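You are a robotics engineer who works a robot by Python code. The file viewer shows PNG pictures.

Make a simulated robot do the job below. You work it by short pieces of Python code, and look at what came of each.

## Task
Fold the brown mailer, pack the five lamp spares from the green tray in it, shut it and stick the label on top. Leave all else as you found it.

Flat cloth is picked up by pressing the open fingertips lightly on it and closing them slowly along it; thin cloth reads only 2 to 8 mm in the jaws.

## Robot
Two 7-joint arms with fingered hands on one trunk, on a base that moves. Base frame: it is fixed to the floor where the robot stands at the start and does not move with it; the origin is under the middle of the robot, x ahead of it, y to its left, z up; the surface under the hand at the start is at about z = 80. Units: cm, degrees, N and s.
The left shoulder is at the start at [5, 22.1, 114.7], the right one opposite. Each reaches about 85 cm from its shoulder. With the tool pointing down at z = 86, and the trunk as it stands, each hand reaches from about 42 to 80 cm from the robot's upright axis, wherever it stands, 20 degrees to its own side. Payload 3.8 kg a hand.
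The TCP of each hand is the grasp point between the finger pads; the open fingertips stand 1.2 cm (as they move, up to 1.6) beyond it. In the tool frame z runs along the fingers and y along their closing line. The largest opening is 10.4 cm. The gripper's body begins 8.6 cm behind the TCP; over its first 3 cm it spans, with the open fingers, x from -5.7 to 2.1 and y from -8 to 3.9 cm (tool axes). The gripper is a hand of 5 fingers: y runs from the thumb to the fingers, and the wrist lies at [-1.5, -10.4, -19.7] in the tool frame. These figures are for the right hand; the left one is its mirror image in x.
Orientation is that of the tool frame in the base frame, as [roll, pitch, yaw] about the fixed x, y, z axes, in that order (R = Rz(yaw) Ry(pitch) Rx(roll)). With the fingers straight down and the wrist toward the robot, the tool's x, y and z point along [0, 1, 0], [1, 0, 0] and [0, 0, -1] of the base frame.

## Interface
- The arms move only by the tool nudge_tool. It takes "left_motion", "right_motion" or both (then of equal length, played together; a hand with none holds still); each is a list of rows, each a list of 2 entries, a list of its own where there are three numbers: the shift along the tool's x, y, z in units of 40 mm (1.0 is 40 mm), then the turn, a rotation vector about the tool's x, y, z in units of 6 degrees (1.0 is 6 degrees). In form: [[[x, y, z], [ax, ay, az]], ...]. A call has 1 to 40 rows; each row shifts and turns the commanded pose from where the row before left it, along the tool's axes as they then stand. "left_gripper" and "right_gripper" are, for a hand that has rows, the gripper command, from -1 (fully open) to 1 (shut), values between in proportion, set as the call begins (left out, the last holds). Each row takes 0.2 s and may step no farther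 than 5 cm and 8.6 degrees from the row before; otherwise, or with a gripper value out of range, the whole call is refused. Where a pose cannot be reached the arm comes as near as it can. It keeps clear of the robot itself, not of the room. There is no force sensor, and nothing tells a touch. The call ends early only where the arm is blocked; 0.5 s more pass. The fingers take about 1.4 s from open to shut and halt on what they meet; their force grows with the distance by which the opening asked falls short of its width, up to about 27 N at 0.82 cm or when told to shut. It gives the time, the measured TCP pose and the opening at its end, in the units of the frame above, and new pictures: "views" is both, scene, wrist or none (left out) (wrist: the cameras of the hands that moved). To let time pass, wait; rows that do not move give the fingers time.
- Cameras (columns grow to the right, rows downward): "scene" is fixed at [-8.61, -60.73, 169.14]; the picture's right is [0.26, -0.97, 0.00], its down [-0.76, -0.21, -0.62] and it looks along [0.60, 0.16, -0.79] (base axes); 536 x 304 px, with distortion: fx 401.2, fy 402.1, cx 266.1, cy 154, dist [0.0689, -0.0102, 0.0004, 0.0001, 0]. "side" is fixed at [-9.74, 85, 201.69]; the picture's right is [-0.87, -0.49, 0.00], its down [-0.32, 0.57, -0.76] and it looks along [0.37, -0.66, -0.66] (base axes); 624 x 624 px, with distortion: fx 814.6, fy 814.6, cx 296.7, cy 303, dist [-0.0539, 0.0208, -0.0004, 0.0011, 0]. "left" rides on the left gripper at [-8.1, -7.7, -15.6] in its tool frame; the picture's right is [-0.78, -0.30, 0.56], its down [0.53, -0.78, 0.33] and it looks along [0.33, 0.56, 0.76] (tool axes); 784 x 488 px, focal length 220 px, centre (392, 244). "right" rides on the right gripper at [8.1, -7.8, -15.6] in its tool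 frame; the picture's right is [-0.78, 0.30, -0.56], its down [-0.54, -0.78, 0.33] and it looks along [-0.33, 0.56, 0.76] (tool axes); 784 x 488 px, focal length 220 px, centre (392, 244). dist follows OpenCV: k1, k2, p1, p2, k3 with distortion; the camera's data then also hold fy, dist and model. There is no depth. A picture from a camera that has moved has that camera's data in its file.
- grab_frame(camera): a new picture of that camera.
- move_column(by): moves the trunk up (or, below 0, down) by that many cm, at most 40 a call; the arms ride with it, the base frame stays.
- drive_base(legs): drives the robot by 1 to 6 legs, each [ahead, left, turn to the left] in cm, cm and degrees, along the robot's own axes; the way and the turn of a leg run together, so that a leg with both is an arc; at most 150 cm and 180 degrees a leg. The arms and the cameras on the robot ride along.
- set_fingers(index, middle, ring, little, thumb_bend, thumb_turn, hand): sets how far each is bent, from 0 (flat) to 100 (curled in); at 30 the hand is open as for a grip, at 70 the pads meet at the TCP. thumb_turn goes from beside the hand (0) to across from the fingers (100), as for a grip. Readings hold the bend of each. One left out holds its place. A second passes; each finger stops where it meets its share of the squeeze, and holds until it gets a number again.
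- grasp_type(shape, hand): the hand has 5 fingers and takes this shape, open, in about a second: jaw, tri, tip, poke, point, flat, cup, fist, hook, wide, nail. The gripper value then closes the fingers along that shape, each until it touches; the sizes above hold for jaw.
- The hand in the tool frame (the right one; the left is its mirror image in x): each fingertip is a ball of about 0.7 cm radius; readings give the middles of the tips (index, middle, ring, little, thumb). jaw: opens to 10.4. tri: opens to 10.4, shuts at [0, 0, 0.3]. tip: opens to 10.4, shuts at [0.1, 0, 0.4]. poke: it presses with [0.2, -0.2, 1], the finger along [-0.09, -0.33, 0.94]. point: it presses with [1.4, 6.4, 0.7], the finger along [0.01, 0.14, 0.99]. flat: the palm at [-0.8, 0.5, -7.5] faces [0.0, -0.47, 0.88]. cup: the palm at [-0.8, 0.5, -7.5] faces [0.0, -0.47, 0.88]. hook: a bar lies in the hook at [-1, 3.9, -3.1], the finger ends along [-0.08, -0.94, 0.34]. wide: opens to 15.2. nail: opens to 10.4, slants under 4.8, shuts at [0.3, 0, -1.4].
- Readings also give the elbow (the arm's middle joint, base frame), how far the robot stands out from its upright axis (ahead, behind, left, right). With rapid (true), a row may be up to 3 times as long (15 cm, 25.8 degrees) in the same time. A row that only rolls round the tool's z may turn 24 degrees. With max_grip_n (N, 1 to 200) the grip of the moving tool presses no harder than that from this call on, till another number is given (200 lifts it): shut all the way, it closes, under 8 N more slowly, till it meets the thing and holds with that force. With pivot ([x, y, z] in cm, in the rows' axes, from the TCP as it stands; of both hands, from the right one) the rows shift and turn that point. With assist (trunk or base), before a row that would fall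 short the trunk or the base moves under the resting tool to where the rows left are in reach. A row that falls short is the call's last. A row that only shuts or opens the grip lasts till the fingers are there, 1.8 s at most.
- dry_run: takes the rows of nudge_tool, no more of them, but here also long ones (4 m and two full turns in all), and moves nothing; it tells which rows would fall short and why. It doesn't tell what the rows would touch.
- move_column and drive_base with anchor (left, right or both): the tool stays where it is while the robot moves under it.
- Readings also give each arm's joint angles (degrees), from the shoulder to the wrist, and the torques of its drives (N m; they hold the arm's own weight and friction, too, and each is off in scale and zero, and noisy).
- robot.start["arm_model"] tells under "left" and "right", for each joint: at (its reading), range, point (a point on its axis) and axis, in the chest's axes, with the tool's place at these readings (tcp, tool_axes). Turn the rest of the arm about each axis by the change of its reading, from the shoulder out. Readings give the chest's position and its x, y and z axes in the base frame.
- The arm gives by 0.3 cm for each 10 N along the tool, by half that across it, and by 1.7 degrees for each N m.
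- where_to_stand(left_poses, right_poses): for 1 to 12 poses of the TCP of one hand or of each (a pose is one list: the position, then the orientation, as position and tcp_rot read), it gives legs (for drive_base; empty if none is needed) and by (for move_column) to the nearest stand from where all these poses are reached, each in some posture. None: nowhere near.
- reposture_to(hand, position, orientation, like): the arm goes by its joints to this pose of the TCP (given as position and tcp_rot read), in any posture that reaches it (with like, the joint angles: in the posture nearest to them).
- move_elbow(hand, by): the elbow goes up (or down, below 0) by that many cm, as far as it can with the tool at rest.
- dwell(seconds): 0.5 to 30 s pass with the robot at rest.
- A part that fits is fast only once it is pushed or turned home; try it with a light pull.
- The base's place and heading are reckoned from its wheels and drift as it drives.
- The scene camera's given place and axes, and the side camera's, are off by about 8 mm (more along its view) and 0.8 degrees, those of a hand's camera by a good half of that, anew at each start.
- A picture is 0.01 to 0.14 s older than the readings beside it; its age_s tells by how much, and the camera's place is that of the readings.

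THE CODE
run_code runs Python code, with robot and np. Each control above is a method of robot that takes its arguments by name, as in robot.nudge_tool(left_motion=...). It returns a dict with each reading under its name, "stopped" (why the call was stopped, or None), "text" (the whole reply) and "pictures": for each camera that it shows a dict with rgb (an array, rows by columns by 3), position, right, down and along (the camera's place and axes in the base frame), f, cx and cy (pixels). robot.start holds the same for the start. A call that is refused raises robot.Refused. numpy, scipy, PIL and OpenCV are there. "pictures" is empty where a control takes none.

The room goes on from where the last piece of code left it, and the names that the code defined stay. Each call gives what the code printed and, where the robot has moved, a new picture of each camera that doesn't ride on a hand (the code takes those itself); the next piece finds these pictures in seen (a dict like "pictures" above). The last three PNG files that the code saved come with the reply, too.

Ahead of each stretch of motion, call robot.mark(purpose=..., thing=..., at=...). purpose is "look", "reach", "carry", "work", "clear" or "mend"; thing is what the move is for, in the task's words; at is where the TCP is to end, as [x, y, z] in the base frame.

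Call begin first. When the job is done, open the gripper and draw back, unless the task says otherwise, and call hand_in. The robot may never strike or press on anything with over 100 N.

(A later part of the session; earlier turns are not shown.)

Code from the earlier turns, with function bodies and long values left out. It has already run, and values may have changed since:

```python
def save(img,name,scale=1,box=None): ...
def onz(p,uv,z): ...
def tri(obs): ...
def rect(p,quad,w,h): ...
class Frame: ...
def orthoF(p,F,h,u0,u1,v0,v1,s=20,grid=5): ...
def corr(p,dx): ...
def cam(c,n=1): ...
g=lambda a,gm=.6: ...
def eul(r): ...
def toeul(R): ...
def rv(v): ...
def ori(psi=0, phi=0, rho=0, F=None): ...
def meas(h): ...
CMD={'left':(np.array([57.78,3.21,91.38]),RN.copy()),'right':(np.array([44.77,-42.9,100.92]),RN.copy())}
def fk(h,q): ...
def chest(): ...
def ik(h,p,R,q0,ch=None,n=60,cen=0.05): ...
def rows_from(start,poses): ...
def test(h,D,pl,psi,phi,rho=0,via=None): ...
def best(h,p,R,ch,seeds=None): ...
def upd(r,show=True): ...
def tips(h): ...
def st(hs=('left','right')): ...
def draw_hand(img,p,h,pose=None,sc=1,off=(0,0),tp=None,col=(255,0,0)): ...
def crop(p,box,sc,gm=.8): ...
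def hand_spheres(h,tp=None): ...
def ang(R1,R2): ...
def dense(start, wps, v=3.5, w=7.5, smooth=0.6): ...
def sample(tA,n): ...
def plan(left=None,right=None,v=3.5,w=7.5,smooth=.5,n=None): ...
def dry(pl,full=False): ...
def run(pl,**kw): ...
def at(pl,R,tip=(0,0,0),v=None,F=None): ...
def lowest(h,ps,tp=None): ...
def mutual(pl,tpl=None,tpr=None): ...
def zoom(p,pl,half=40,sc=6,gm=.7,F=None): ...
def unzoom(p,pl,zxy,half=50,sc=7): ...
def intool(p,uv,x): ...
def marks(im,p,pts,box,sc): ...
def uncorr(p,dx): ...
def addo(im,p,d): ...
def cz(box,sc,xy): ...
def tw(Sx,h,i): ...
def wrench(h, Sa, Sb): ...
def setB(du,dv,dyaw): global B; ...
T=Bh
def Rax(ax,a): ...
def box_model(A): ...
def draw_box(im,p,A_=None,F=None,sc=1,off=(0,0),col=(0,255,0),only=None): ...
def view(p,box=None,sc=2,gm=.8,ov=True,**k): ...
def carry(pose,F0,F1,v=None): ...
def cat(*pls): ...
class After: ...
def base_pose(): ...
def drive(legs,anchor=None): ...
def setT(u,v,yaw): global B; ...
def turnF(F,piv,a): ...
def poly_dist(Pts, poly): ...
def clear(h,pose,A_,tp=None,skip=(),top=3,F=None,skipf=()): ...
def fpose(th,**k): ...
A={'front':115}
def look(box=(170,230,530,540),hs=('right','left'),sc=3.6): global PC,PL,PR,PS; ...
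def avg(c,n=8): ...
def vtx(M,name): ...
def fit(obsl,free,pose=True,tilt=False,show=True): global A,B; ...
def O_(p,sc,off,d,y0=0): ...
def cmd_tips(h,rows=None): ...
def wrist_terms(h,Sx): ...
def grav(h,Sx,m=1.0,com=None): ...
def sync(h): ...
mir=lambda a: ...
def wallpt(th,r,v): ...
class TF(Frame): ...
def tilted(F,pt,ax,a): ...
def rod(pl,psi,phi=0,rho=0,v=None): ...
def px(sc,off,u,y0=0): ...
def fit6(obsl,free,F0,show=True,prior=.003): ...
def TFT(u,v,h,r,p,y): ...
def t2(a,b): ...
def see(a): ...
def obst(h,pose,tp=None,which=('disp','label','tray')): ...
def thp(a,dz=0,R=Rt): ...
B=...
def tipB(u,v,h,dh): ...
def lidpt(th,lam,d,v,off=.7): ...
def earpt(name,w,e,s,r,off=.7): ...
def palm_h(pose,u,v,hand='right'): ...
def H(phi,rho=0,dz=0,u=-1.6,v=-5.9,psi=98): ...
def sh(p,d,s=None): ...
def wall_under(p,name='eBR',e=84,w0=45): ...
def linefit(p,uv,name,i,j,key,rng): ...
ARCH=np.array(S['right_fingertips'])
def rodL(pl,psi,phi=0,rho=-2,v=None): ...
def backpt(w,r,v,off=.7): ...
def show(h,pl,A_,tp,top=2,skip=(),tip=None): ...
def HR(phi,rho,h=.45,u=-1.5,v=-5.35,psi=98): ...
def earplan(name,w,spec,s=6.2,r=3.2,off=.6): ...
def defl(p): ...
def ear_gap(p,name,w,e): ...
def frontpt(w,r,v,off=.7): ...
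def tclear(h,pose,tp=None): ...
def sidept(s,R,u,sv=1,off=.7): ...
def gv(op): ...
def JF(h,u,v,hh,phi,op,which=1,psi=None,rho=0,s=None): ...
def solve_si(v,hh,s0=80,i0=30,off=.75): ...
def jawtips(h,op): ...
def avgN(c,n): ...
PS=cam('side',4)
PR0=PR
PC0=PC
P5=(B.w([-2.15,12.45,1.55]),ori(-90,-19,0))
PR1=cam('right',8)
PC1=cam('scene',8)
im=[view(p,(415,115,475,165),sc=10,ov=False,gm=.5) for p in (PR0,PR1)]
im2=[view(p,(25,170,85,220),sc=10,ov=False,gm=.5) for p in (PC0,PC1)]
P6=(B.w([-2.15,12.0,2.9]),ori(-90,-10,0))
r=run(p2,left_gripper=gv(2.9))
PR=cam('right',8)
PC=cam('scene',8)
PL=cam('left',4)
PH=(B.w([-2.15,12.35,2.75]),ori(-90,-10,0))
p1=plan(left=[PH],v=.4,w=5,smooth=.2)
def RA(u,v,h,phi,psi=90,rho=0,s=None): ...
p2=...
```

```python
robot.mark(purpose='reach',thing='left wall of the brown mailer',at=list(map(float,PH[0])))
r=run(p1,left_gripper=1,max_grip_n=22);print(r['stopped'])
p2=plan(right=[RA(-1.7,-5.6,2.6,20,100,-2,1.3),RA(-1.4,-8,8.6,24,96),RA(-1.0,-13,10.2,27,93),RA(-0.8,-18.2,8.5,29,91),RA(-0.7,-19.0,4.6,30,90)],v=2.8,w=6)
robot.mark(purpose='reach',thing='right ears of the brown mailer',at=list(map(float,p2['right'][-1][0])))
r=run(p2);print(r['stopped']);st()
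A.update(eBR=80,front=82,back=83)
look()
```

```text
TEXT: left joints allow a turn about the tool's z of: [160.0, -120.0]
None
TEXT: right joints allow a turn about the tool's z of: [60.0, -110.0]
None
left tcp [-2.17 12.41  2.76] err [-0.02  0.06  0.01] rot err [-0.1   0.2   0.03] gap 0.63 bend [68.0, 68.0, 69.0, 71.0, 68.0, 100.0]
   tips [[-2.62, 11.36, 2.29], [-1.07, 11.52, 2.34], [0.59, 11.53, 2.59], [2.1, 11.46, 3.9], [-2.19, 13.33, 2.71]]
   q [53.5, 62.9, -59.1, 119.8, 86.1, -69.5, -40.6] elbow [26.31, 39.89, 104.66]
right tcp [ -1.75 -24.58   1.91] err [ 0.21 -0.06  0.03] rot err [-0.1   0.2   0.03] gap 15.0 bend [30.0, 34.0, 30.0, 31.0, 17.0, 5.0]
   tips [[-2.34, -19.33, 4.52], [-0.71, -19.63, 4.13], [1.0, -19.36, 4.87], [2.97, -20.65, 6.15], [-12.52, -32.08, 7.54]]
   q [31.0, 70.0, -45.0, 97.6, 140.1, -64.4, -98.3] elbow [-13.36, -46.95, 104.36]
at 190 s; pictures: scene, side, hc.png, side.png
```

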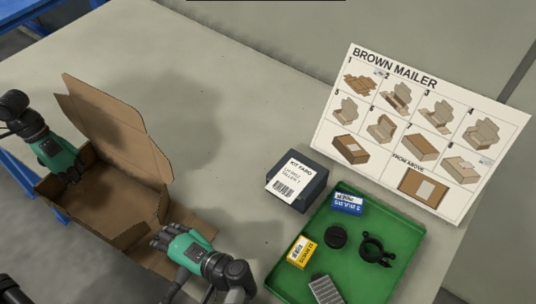

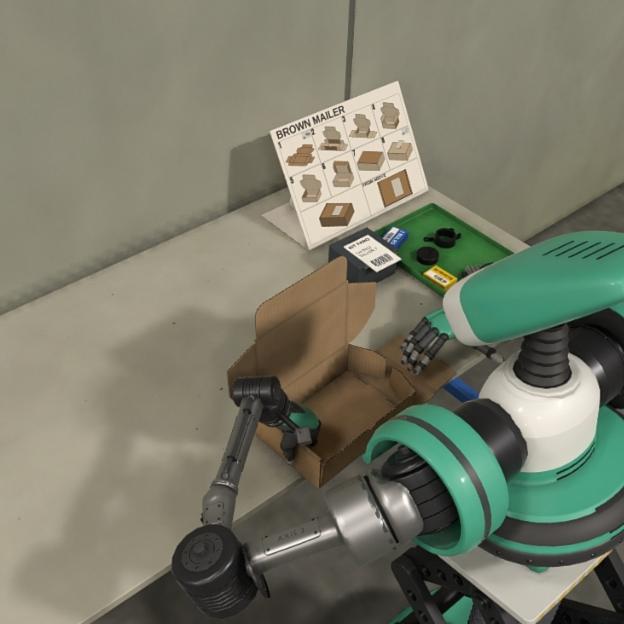

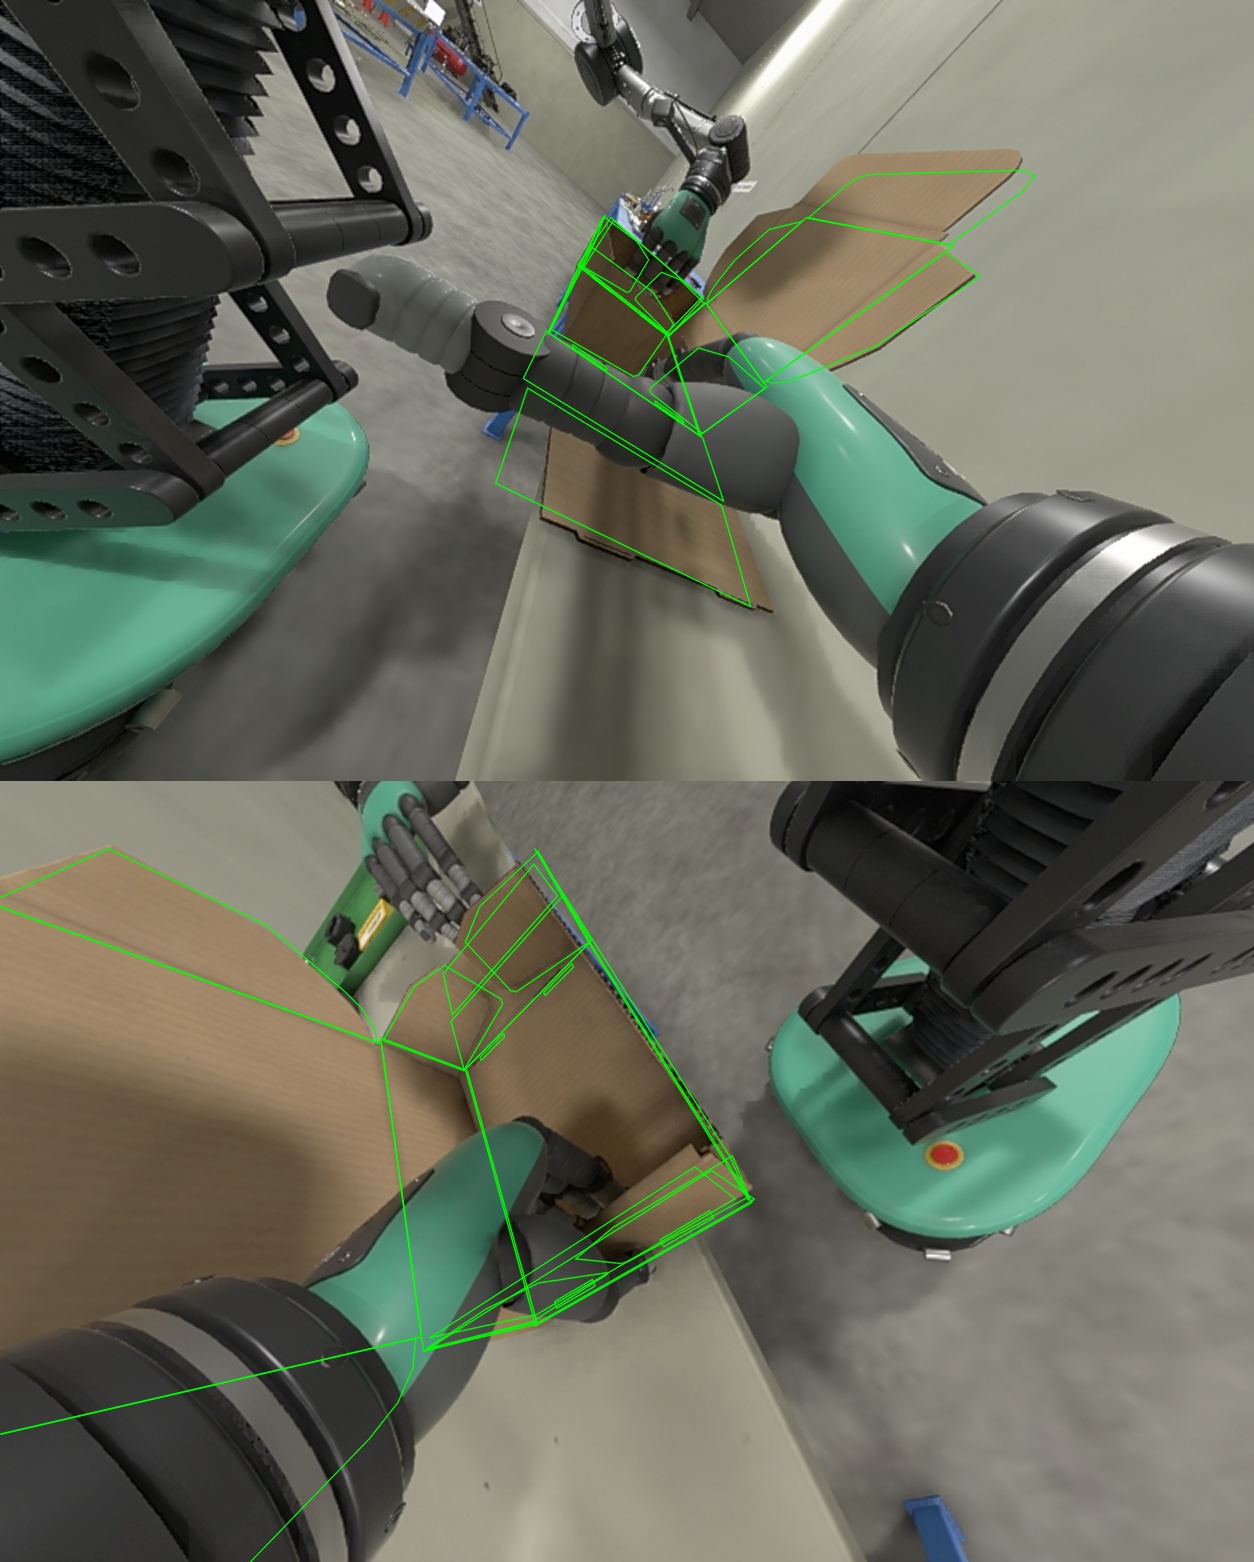

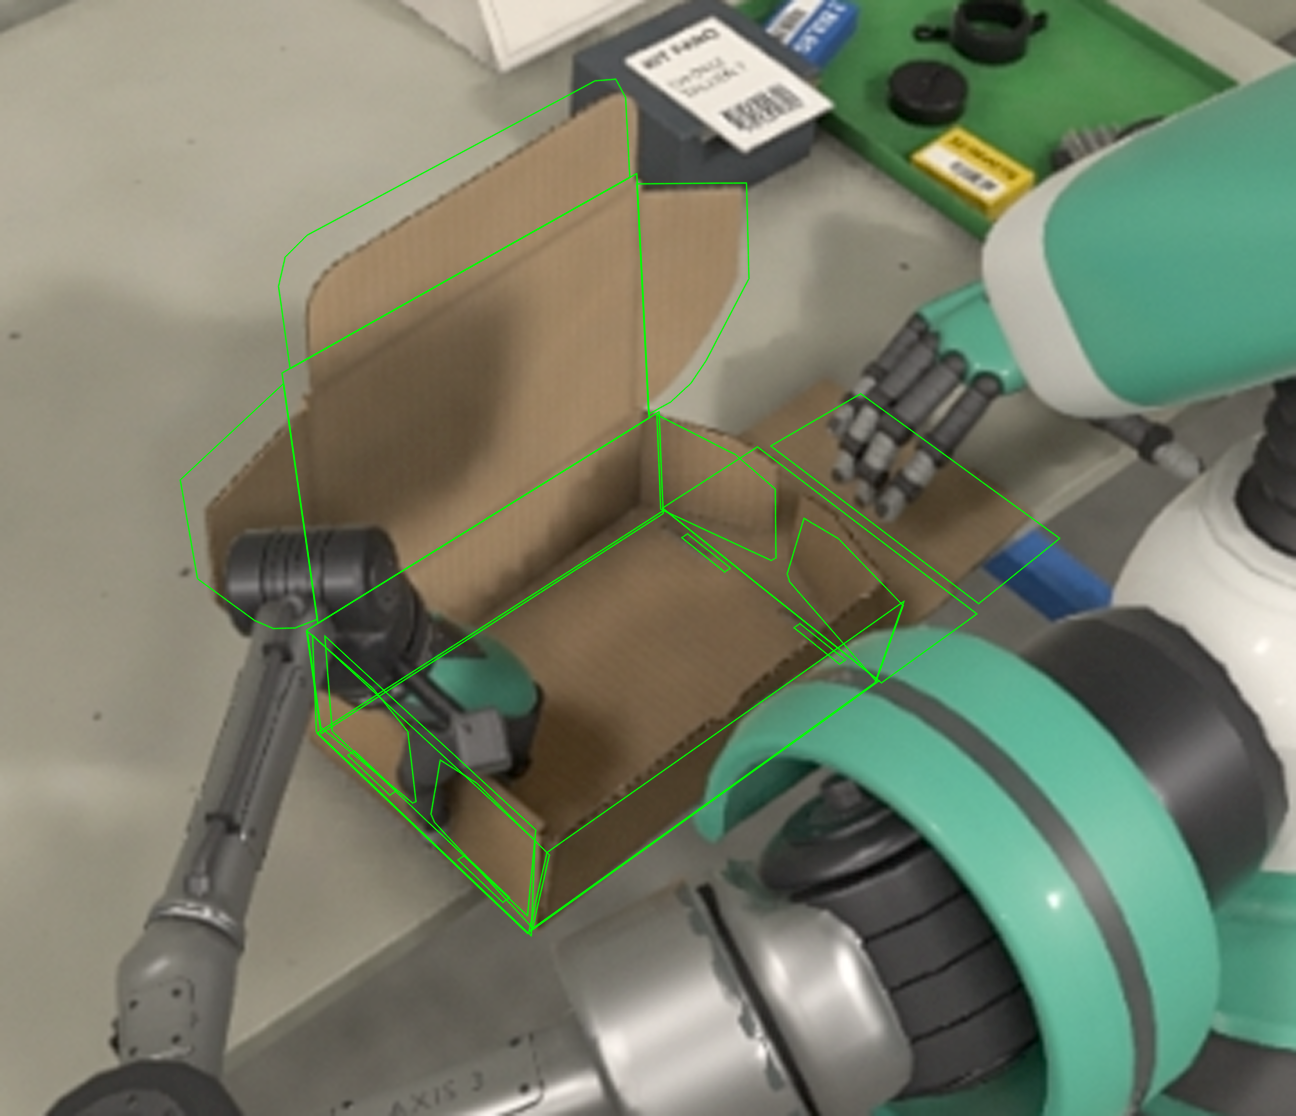

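```python
save(view(PS,(230,260,480,500),sc=5.2,ov=False),'a.png')
save(view(PR,(310,80,660,400),sc=3.7,ov=False,gm=.6),'b.png')
save(view(PC,(20,60,240,300),sc=5.2,ov=False,gm=.6),'c.png')
```

```text
at 190 s; pictures: a.png, b.png, c.png
```

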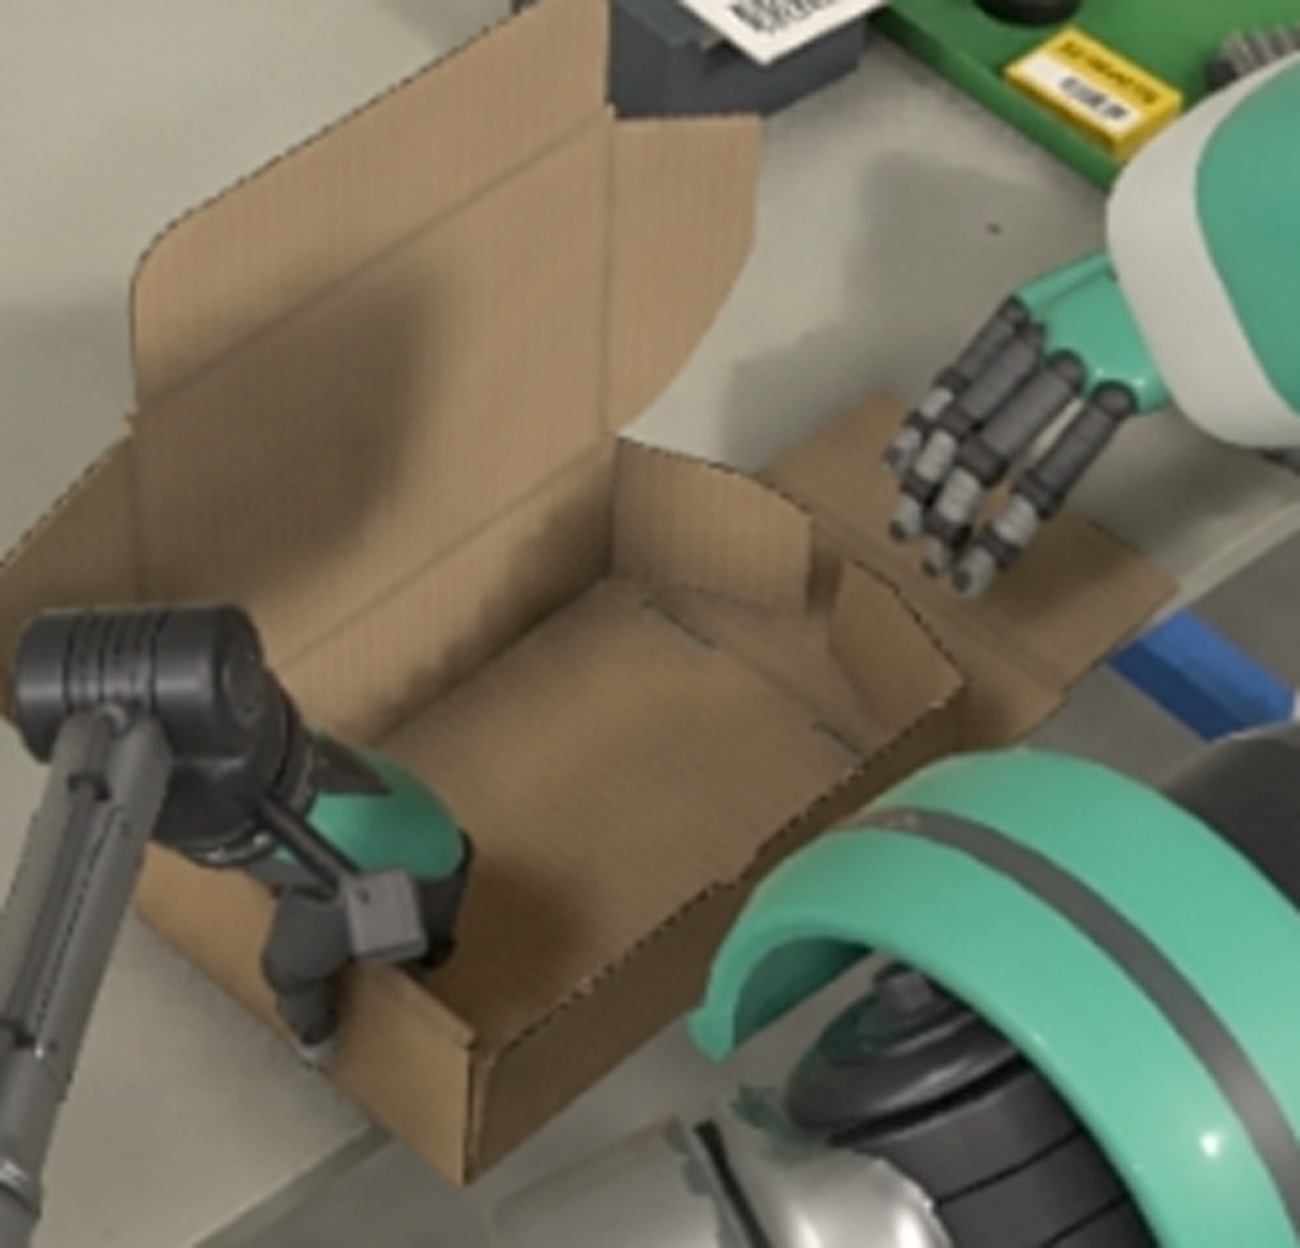

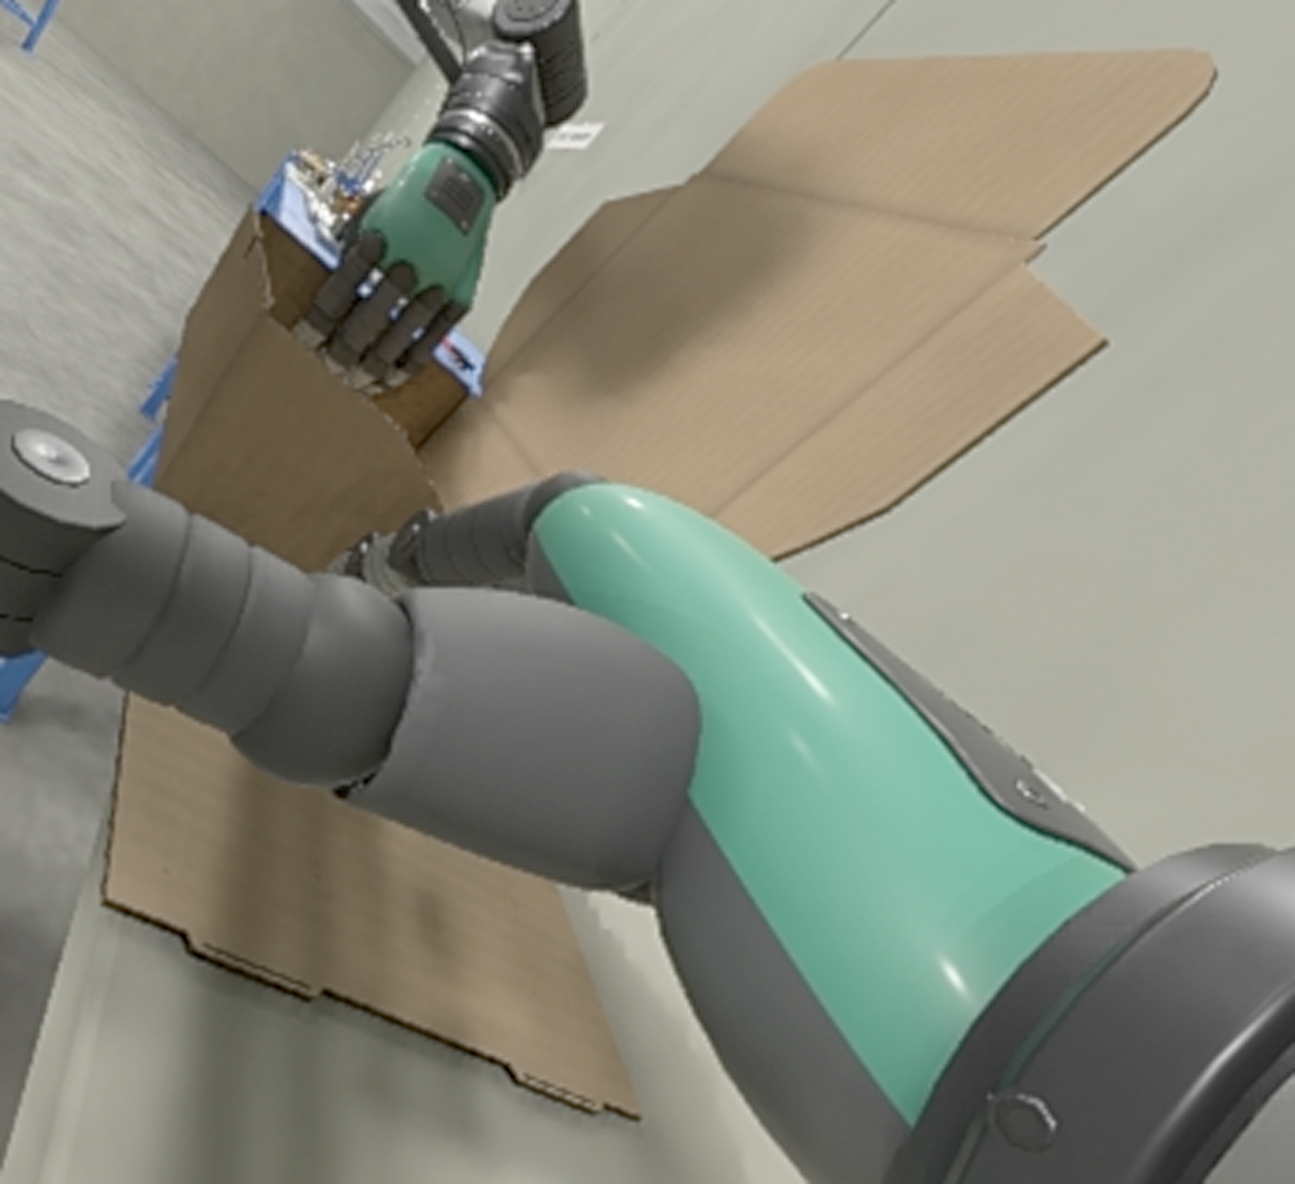

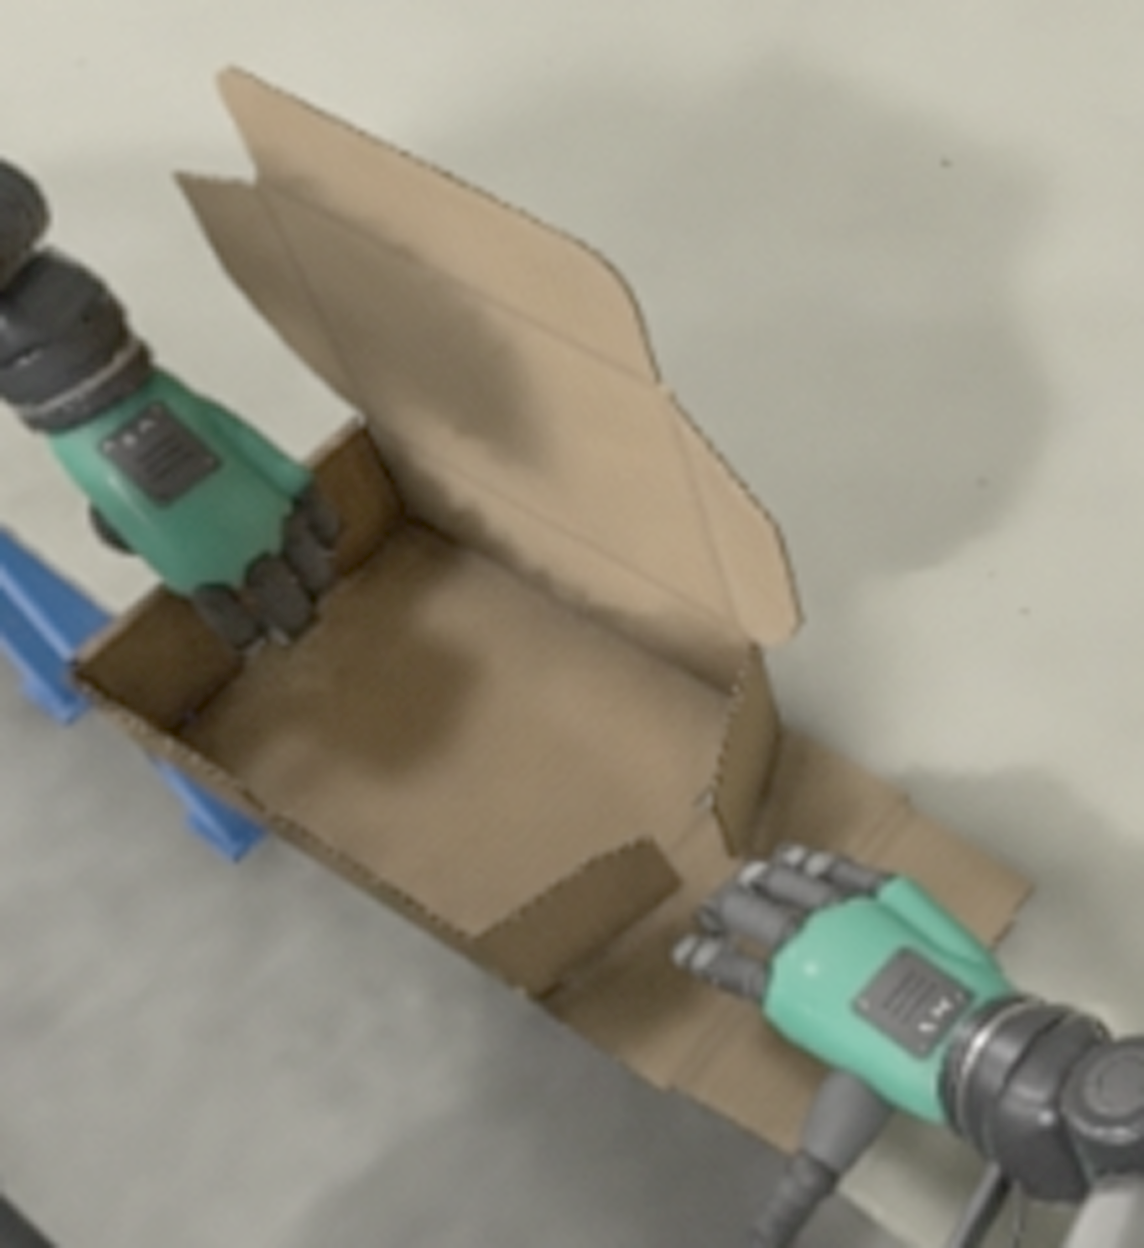

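```python
obs=O_(PS,5.2,(230,260),[(('sL',0),(468,1185)),(('front',2),(487,1052)),(('front',3),(965,688)),(('iR',3),(1178,590)),(('iR',2),(888,393)),(('base',1),(610,575)),(('back',3),(617,433)),(('eBR',3),(812,517)),(('eBR',2),(806,610)),(('eFR',3),(842,565)),(('lid',2),(127,415)),(('lid',3),(612,107)),(('dR',5),(762,117)),(('dR',4),(753,245))])
obs+=O_(PR,3.7,(310,80),[(('iR',3),(104,900)),(('iR',2),(640,1115)),(('lid',3),(1045,243)),(('dR',5),(1108,343)),(('dR',4),(888,510)),(('front',3),(270,303)),(('front',2),(255,205)),(('eFR',4),(395,425))])
obs+=O_(PC,5.2,(20,60),[(('iR',2),(1033,887)),(('sR',2),(908,797)),(('sR',3),(667,1088)),(('front',3),(468,935)),(('front',2),(72,677)),(('eFR',3),(650,837)),(('eFR',2),(680,882)),(('eBR',3),(710,805)),(('eBR',2),(733,855)),(('lid',2),(255,180)),(('lid',3),(662,385))])
fr=['front','back','eFR','eBR','lid','dR','sR']
F6,A6=fit6(obs,fr,TF(B.o,B.R))
fit(obs,fr);st()
```

```text
o in T [-13.88   3.17   0.04] rpy in T [ 0.2 -0.4  4.3] {'front': 84.6, 'back': 88.2, 'lid': -0.9, 'dR': 12.8, 'dL': -1.0, 'eFL': 90.0, 'eFR': 72.8, 'eBR': 64.3, 'eBL': 90.0, 'sL': 90.0, 'iL': 180.0, 'sR': -0.2} resid [0.6 1.6 1.8 0.6 1.3 1.9 0.4 0.2 0.4 1.7 0.3 0.7 1.3 0.6 0.5 0.4 1.2 1.1 1.3 2.2 0.3 1.1 0.3 0.8 1.1 0.7 2.7 1.  0.9 0.3 0.9 2.  1.9]
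box in T [-13.89   3.12   0.  ] yaw 4.29 {'front': 84.3, 'back': 88.4, 'lid': -0.6, 'dR': 12.6, 'dL': -1.0, 'eFL': 90.0, 'eFR': 72.7, 'eBR': 64.5, 'eBL': 90.0, 'sL': 90.0, 'iL': 180.0, 'sR': -0.4} resid [0.5 1.7 2.1 1.  1.1 2.  0.5 0.2 0.3 2.1 1.1 0.6 1.3 0.6 0.7 0.9 2.  0.8 1.5 1.6 0.2 1.2 0.3 0.7 1.1 0.6 2.5 1.  0.8 0.3 1.  1.6 1.8]
left tcp [-2.1  12.6   2.76] err [-0.01  0.07  0.01] rot err [-0.09  0.21  0.03] gap 0.63 bend [68.0, 68.0, 69.0, 71.0, 68.0, 100.0]
   tips [[-2.61, 11.57, 2.29], [-1.05, 11.65, 2.34], [0.61, 11.56, 2.59], [2.11, 11.41, 3.9], [-2.06, 13.51, 2.71]]
   q [53.5, 62.9, -59.1, 119.8, 86.1, -69.5, -40.6] elbow [26.31, 39.89, 104.66]
right tcp [ -3.8  -24.36   1.91] err [ 0.21 -0.08  0.03] rot err [-0.09  0.21  0.03] gap 15.0 bend [30.0, 34.0, 30.0, 31.0, 17.0, 5.0]
   tips [[-4.09, -19.08, 4.52], [-2.47, -19.48, 4.13], [-0.76, -19.31, 4.87], [1.14, -20.7, 6.15], [-14.98, -31.23, 7.54]]
   q [31.0, 70.0, -45.0, 97.6, 140.1, -64.4, -98.3] elbow [-13.36, -46.95, 104.36]
at 190 s; pictures: none, as the robot has not moved
```

```python
A.update(sR=0)
def rotz(p,c,a):
    Rz=rv([0,0,a]);return (c+Rz@(p[0]-c),Rz@p[1])
c=CMD['left'][0].copy();da=-7.3
PHr=rotz(CMD['left'],c,da)
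B0=B;o=c+rv([0,0,da])@(B.o-c);B=Frame(o[0],o[1],B.yaw+da);print(T.l(B.o),B.yaw-T.yaw)
PHd=(PHr[0]+[0,0,-.4],PHr[1])
p1=plan(left=[PHr,PHd+(.4,)],right=[RA(-.3,-18.2,4.3,30,90,0,1)],v=1,w=2)
with After(p1):
    p2=plan(right=[RA(-.3,-12.0,4.0,30,90,0,2.),RA(-.3,-11.6,4.0,30,90,0,.6),RA(0,-16.5,4.8,29,86),RA(2.5,-17.8,9.5,26,72),RA(4.2,-16.6,13,24,60)],v=2.8,w=7)
A2=dict(A,eFR=86,eBR=86)
for p in p2['right']: print(B.l(p[0]+p[1]@ARCH[1]).round(1),clear('right',p,A2,ARCH,top=3),obst('right',p,ARCH)[0])
dry(cat(p1,p2))
```

```text
[-15.48   2.83   0.  ] -3.005973571530504
[ -0.3 -17.9   4.3] [(3.3, 'sR', 'index'), (3.4, 'sR', 'middle'), (3.6, 'sR', 'ring')] (10.0, 'tray', 'wrist')
[ -0.3 -16.4   4.2] [(2.7, 'eFR', 'middle'), (2.8, 'eBR', 'middle'), (3.0, 'eBR', 'ring')] (10.0, 'tray', 'wrist')
[ -0.3 -14.5   4.1] [(0.9, 'eFR', 'middle'), (1.0, 'eBR', 'middle'), (1.1, 'eBR', 'ring')] (10.1, 'tray', 'wrist')
[ -0.3 -12.7   4. ] [(-0.6, 'eBR', 'ring'), (-0.4, 'eFR', 'index'), (-0.2, 'eFR', 'middle')] (10.5, 'tray', 'wrist')
[ -0.3 -12.2   4.1] [(-0.7, 'eFR', 'index'), (-0.6, 'eBR', 'ring'), (-0.1, 'eFR', 'middle')] (10.9, 'tray', 'wrist')
[ -0.1 -14.1   4.4] [(0.6, 'eFR', 'middle'), (0.6, 'eBR', 'middle'), (0.8, 'eBR', 'ring')] (11.1, 'tray', 'wrist')
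[  0.3 -16.2   5.3] [(2.5, 'eBR', 'middle'), (2.7, 'eFR', 'middle'), (2.8, 'eFR', 'index')] (12.3, 'tray', 'wrist')
[  1.3 -17.1   7.2] [(3.5, 'eBR', 'middle'), (3.5, 'eFR', 'index'), (3.8, 'eBR', 'index')] (14.2, 'tray', 'flange')
[  2.4 -17.5   9.3] [(3.8, 'dR', 'little'), (4.2, 'dR', 'ring'), (4.5, 'eBR', 'middle')] (16.6, 'tray', 'flange')
[  3.4 -17.2  11.3] [(2.4, 'dR', 'little'), (2.7, 'dR', 'ring'), (3.7, 'dR', 'middle')] (19.2, 'tray', 'flange')
[  4.1 -16.7  12.7] [(1.3, 'dR', 'little'), (1.6, 'dR', 'ring'), (2.8, 'dR', 'middle')] (21.3, 'tray', 'flange')
[  4.2 -16.6  13. ] [(1.1, 'dR', 'little'), (1.5, 'dR', 'ring'), (2.7, 'dR', 'middle')] (21.7, 'tray', 'flange')
19 rows: every row is in reach
at 190 s; pictures: scene, side
```

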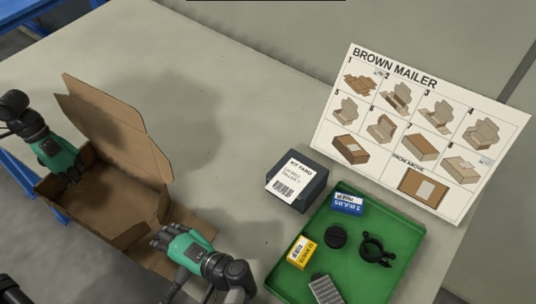

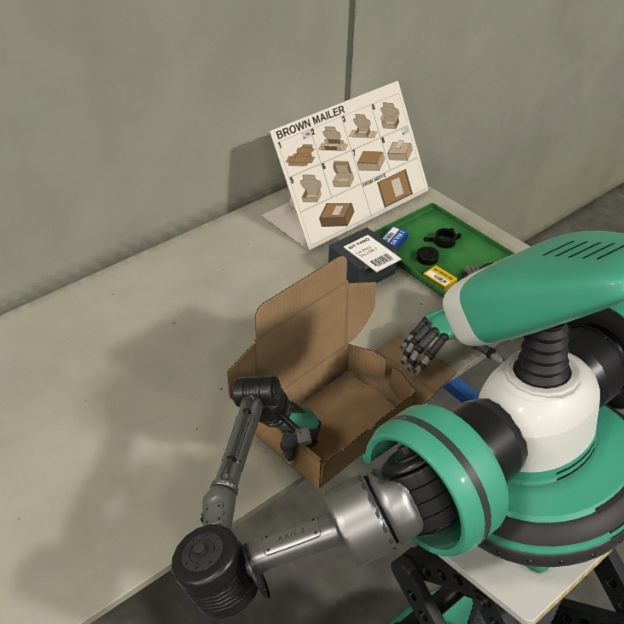

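```python
with After(p1):
    p2=plan(right=[RA(-.3,-11.5,4.0,30,90,0,2.),RA(-.3,-10.9,4.0,30,90,0,.6),RA(0,-16.5,4.8,29,86),RA(2.2,-17.8,9.5,26,72),RA(3.9,-16.2,13,24,60)],v=2.8,w=7)
robot.mark(purpose='work',thing='right ears of the brown mailer',at=list(map(float,p2['right'][-1][0])))
r=run(cat(p1,p2));print(r['stopped']);st()
A.update(eFR=86,eBR=86)
look()
```

```text
TEXT: left joints allow a turn about the tool's z of: [160.0, -120.0] | right joints allow a turn about the tool's z of: [20.0, -180.0]
None
left tcp [-1.97 12.44  2.77] err [ 0.12 -0.09  0.42] rot err [-0.51 -0.17  0.43] gap 0.64 bend [67.0, 70.0, 71.0, 71.0, 68.0, 100.0]
   tips [[-2.72, 11.49, 2.26], [-0.92, 11.56, 2.41], [0.69, 11.64, 2.68], [2.24, 11.29, 3.94], [-2.15, 13.33, 2.69]]
   q [53.6, 61.3, -59.4, 117.5, 88.2, -71.4, -48.5] elbow [26.82, 39.76, 104.75]
right tcp [  0.06 -20.64  10.88] err [ 0.14 -0.07  0.01] rot err [ 0.17 -0.1   0.24] gap 15.0 bend [31.0, 34.0, 30.0, 31.0, 17.0, 5.0]
   tips [[2.26, -15.59, 12.95], [3.52, -16.69, 12.6], [5.16, -17.24, 13.31], [6.3, -19.22, 14.72], [-12.73, -21.28, 17.19]]
   q [15.2, 98.8, -31.8, 134.5, 142.0, -13.4, -69.1] elbow [-18.33, -47.74, 118.07]
at 195 s; pictures: scene, side, hc.png, side.png
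```

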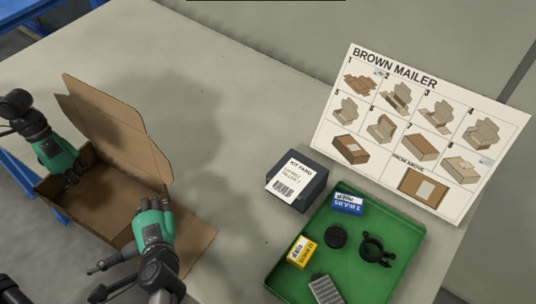

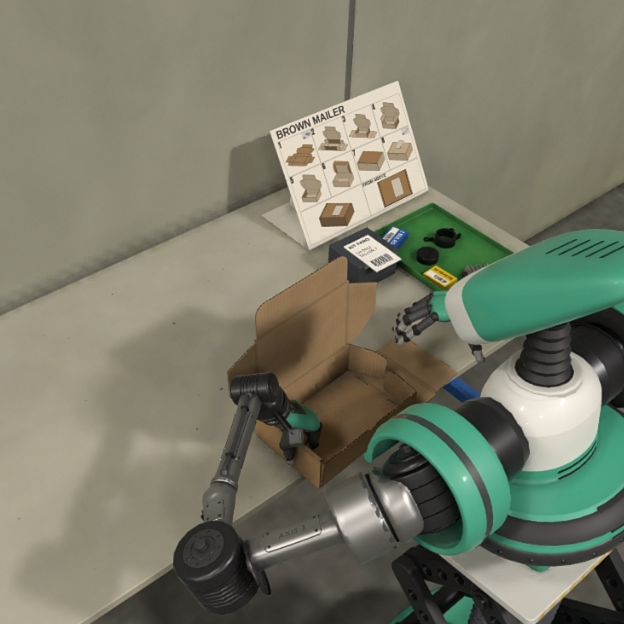

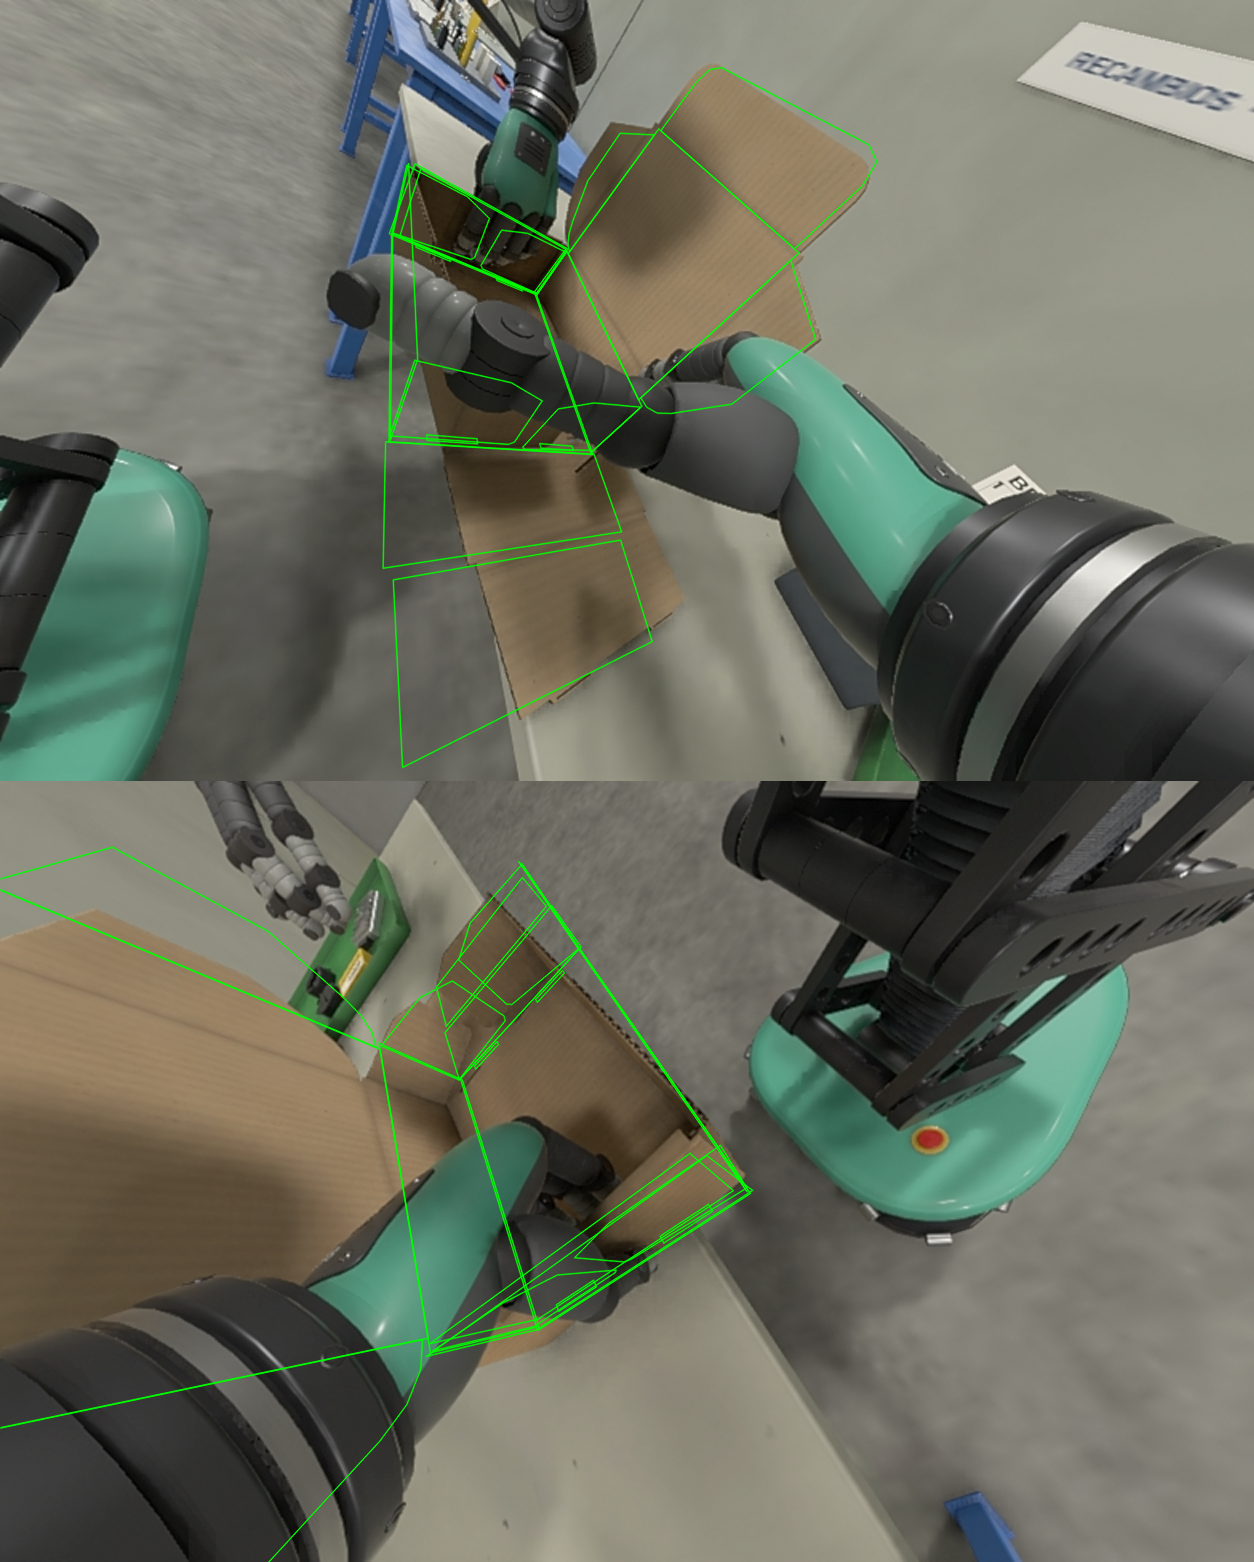

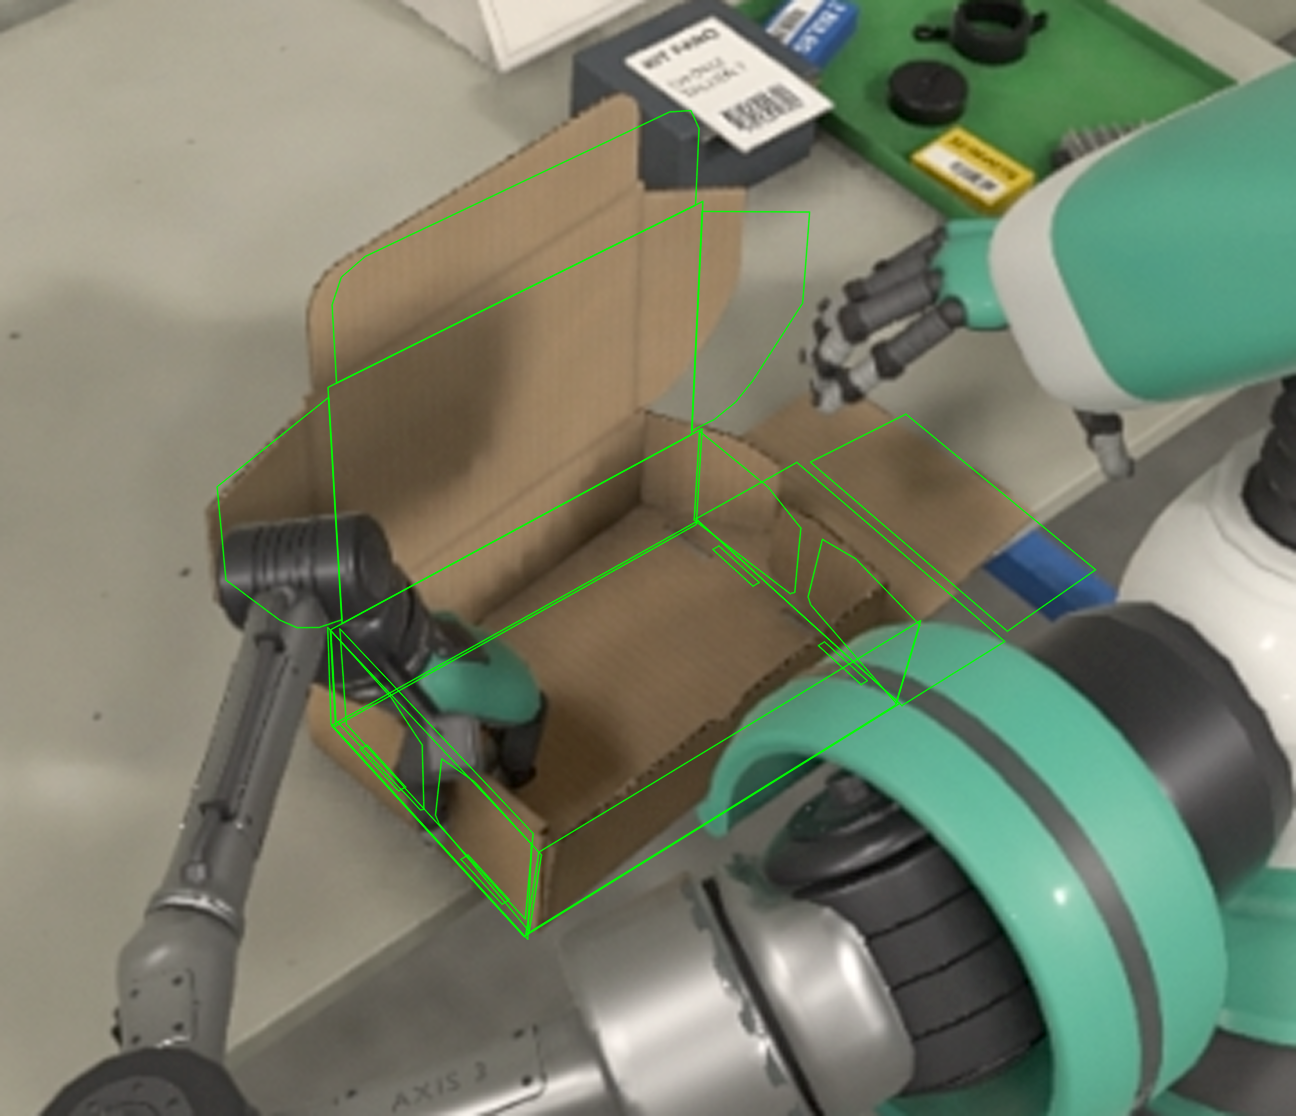

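```python
B=B0
obs=O_(PS,3.6,(170,230),[(('sL',0),(541,938)),(('iR',3),(1035,518)),(('lid',2),(304,398)),(('lid',3),(640,183)),(('dR',5),(746,189)),(('eBR',3),(781,468)),(('eFR',3),(795,505)),(('front',3),(887,587)),(('back',3),(643,409)),(('front',2),(555,836))])
obs+=O_(PR,1.6,(0,0),[(('iR',3),(520,718)),(('iR',2),(683,602)),(('sR',3),(468,566)),(('dR',5),(822,339)),(('lid',3),(800,251)),(('eBR',2),(577,470))])
fit(obs,['eFR','eBR','dR','back','front']);st()
wf=[RA(3.2,-14.6,14.2,24,60),RA(6.3,-14.4,14.4,24,60,0,1.2)]
we=[RA(3.8,-15.5,13,25,66),RA(2.2,-18.6,9.5,27,78),RA(2.0,-19.2,5,29,88),RA(2.0,-11.4,4.0,30,90,0,2.),RA(2.0,-10.9,4.0,30,90,0,.6),RA(2.2,-16.8,3.4,27,90),RA(2.4,-17.8,1.6,24,90,3,1.5),RA(2.4,-17.8,.6,24,90,3,.6)]
pa=plan(right=wf,v=2.4,w=7,smooth=.4)
with After(pa): pb=plan(right=we,v=2.6,w=7)
for p in pa['right']+pb['right']: print(B.l(p[0]+p[1]@ARCH[1]).round(1),clear('right',p,A,ARCH,top=3),obst('right',p,ARCH)[0])
dry(cat(pa,pb))
```

```text
box in T [-13.94   3.1    0.  ] yaw 4.22 {'front': 84.0, 'back': 88.3, 'lid': -0.6, 'dR': 13.8, 'dL': -1.0, 'eFL': 90.0, 'eFR': 78.6, 'eBR': 65.2, 'eBL': 90.0, 'sL': 90.0, 'iL': 180.0, 'sR': 0.0} resid [2.1 1.4 0.3 0.6 1.  0.6 1.7 2.5 0.8 2.  0.4 1.  1.  2.2 4.7 3. ]
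left tcp [-1.94 12.44  2.77] err [ 0.1  -0.11  0.42] rot err [-0.53 -0.11  0.43] gap 0.64 bend [67.0, 70.0, 71.0, 71.0, 68.0, 100.0]
   tips [[-2.81, 11.59, 2.26], [-1.01, 11.43, 2.41], [0.59, 11.31, 2.68], [2.09, 10.76, 3.94], [-2.01, 13.34, 2.69]]
   q [53.6, 61.3, -59.4, 117.5, 88.2, -71.4, -48.5] elbow [26.82, 39.76, 104.75]
right tcp [ -4.09 -20.64  10.88] err [ 0.13 -0.09  0.01] rot err [ 0.16 -0.12  0.24] gap 15.0 bend [31.0, 34.0, 30.0, 31.0, 17.0, 5.0]
   tips [[-1.27, -15.9, 12.95], [-0.16, -17.15, 12.6], [1.4, -17.9, 13.31], [2.28, -20.01, 14.72], [-16.86, -19.66, 17.19]]
   q [15.2, 98.8, -31.8, 134.5, 142.0, -13.4, -69.1] elbow [-18.33, -47.74, 118.07]
[  0.7 -16.4  13.2] [(4.3, 'dR', 'little'), (4.9, 'dR', 'ring'), (5.8, 'eFR', 'index')] (21.8, 'tray', 'flange')
[  2.3 -15.3  13.8] [(2.3, 'dR', 'little'), (3.4, 'dR', 'ring'), (4.7, 'dR', 'middle')] (21.3, 'tray', 'flange')
[  3.8 -14.6  14.2] [(0.8, 'dR', 'little'), (2.2, 'dR', 'ring'), (3.5, 'dR', 'middle')] (20.9, 'tray', 'flange')
[  4.9 -14.5  14.3] [(-0.3, 'dR', 'little'), (1.1, 'dR', 'ring'), (2.4, 'dR', 'middle')] (20.7, 'tray', 'flange')
[  6.  -14.4  14.4] [(-0.5, 'dR', 'little'), (0.0, 'dR', 'ring'), (1.4, 'dR', 'middle')] (20.4, 'tray', 'flange')
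[  6.3 -14.4  14.4] [(-0.3, 'dR', 'little'), (-0.2, 'dR', 'ring'), (1.1, 'dR', 'middle')] (20.4, 'tray', 'flange')
[  5.9 -14.6  14.2] [(-0.4, 'dR', 'little'), (0.1, 'dR', 'ring'), (1.4, 'dR', 'middle')] (20.0, 'tray', 'flange')
[  4.3 -15.4  13.1] [(-0.0, 'dR', 'little'), (1.4, 'dR', 'ring'), (2.8, 'dR', 'middle')] (18.3, 'tray', 'flange')
[  3.1 -16.8  11.5] [(1.9, 'dR', 'little'), (2.6, 'dR', 'ring'), (3.8, 'dR', 'middle')] (15.5, 'tray', 'flange')
[  2.4 -18.2   9.6] [(3.5, 'eBR', 'middle'), (3.6, 'eBR', 'index'), (3.8, 'dR', 'little')] (12.4, 'tray', 'flange')
[  2.1 -18.9   7.4] [(2.7, 'eBR', 'middle'), (2.9, 'eBR', 'index'), (3.6, 'eBR', 'ring')] (9.3, 'tray', 'flange')
[  2.  -18.8   5.4] [(2.3, 'eBR', 'middle'), (2.8, 'eBR', 'index'), (3.2, 'eBR', 'ring')] (7.0, 'tray', 'flange')
[  2.  -17.2   4.7] [(0.8, 'eBR', 'middle'), (1.4, 'eBR', 'index'), (1.8, 'eBR', 'ring')] (6.5, 'tray', 'wrist')
[  2.  -15.2   4.5] [(-0.7, 'eBR', 'middle'), (-0.0, 'eBR', 'ring'), (0.4, 'eBR', 'index')] (6.5, 'tray', 'wrist')
[  2.  -13.2   4.2] [(-0.8, 'eBR', 'ring'), (-0.0, 'eBR', 'middle'), (0.2, 'eBR', 'little')] (6.9, 'tray', 'wrist')
[  2.  -11.6   4. ] [(-0.7, 'eBR', 'little'), (-0.4, 'eBR', 'ring'), (0.4, 'eFR', 'index')] (7.5, 'tray', 'wrist')
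[  2.  -11.8   3.9] [(-0.7, 'eBR', 'little'), (-0.5, 'eBR', 'ring'), (0.4, 'eFR', 'index')] (7.4, 'tray', 'wrist')
[  2.1 -14.1   3.7] [(-0.8, 'eBR', 'middle'), (-0.7, 'eBR', 'ring'), (0.3, 'eBR', 'index')] (6.6, 'tray', 'wrist')
[  2.2 -16.3   3.2] [(0.2, 'eBR', 'middle'), (0.6, 'eBR', 'index'), (1.1, 'eBR', 'ring')] (6.1, 'tray', 'wrist')
[  2.3 -17.5   2.1] [(1.2, 'sR', 'index'), (1.2, 'sR', 'middle'), (1.3, 'eBR', 'middle')] (5.6, 'tray', 'wrist')
[  2.4 -17.8   1.2] [(0.3, 'sR', 'middle'), (0.3, 'sR', 'index'), (0.5, 'sR', 'ring')] (5.0, 'tray', 'wrist')
[  2.4 -17.8   0.7] [(-0.2, 'sR', 'middle'), (-0.2, 'sR', 'index'), (-0.0, 'sR', 'ring')] (4.5, 'tray', 'wrist')
[  2.4 -17.8   0.6] [(-0.3, 'sR', 'middle'), (-0.3, 'sR', 'index'), (-0.1, 'sR', 'ring')] (4.4, 'tray', 'wrist')
23 rows: every row is in reach
at 195 s; pictures: scene, side
```

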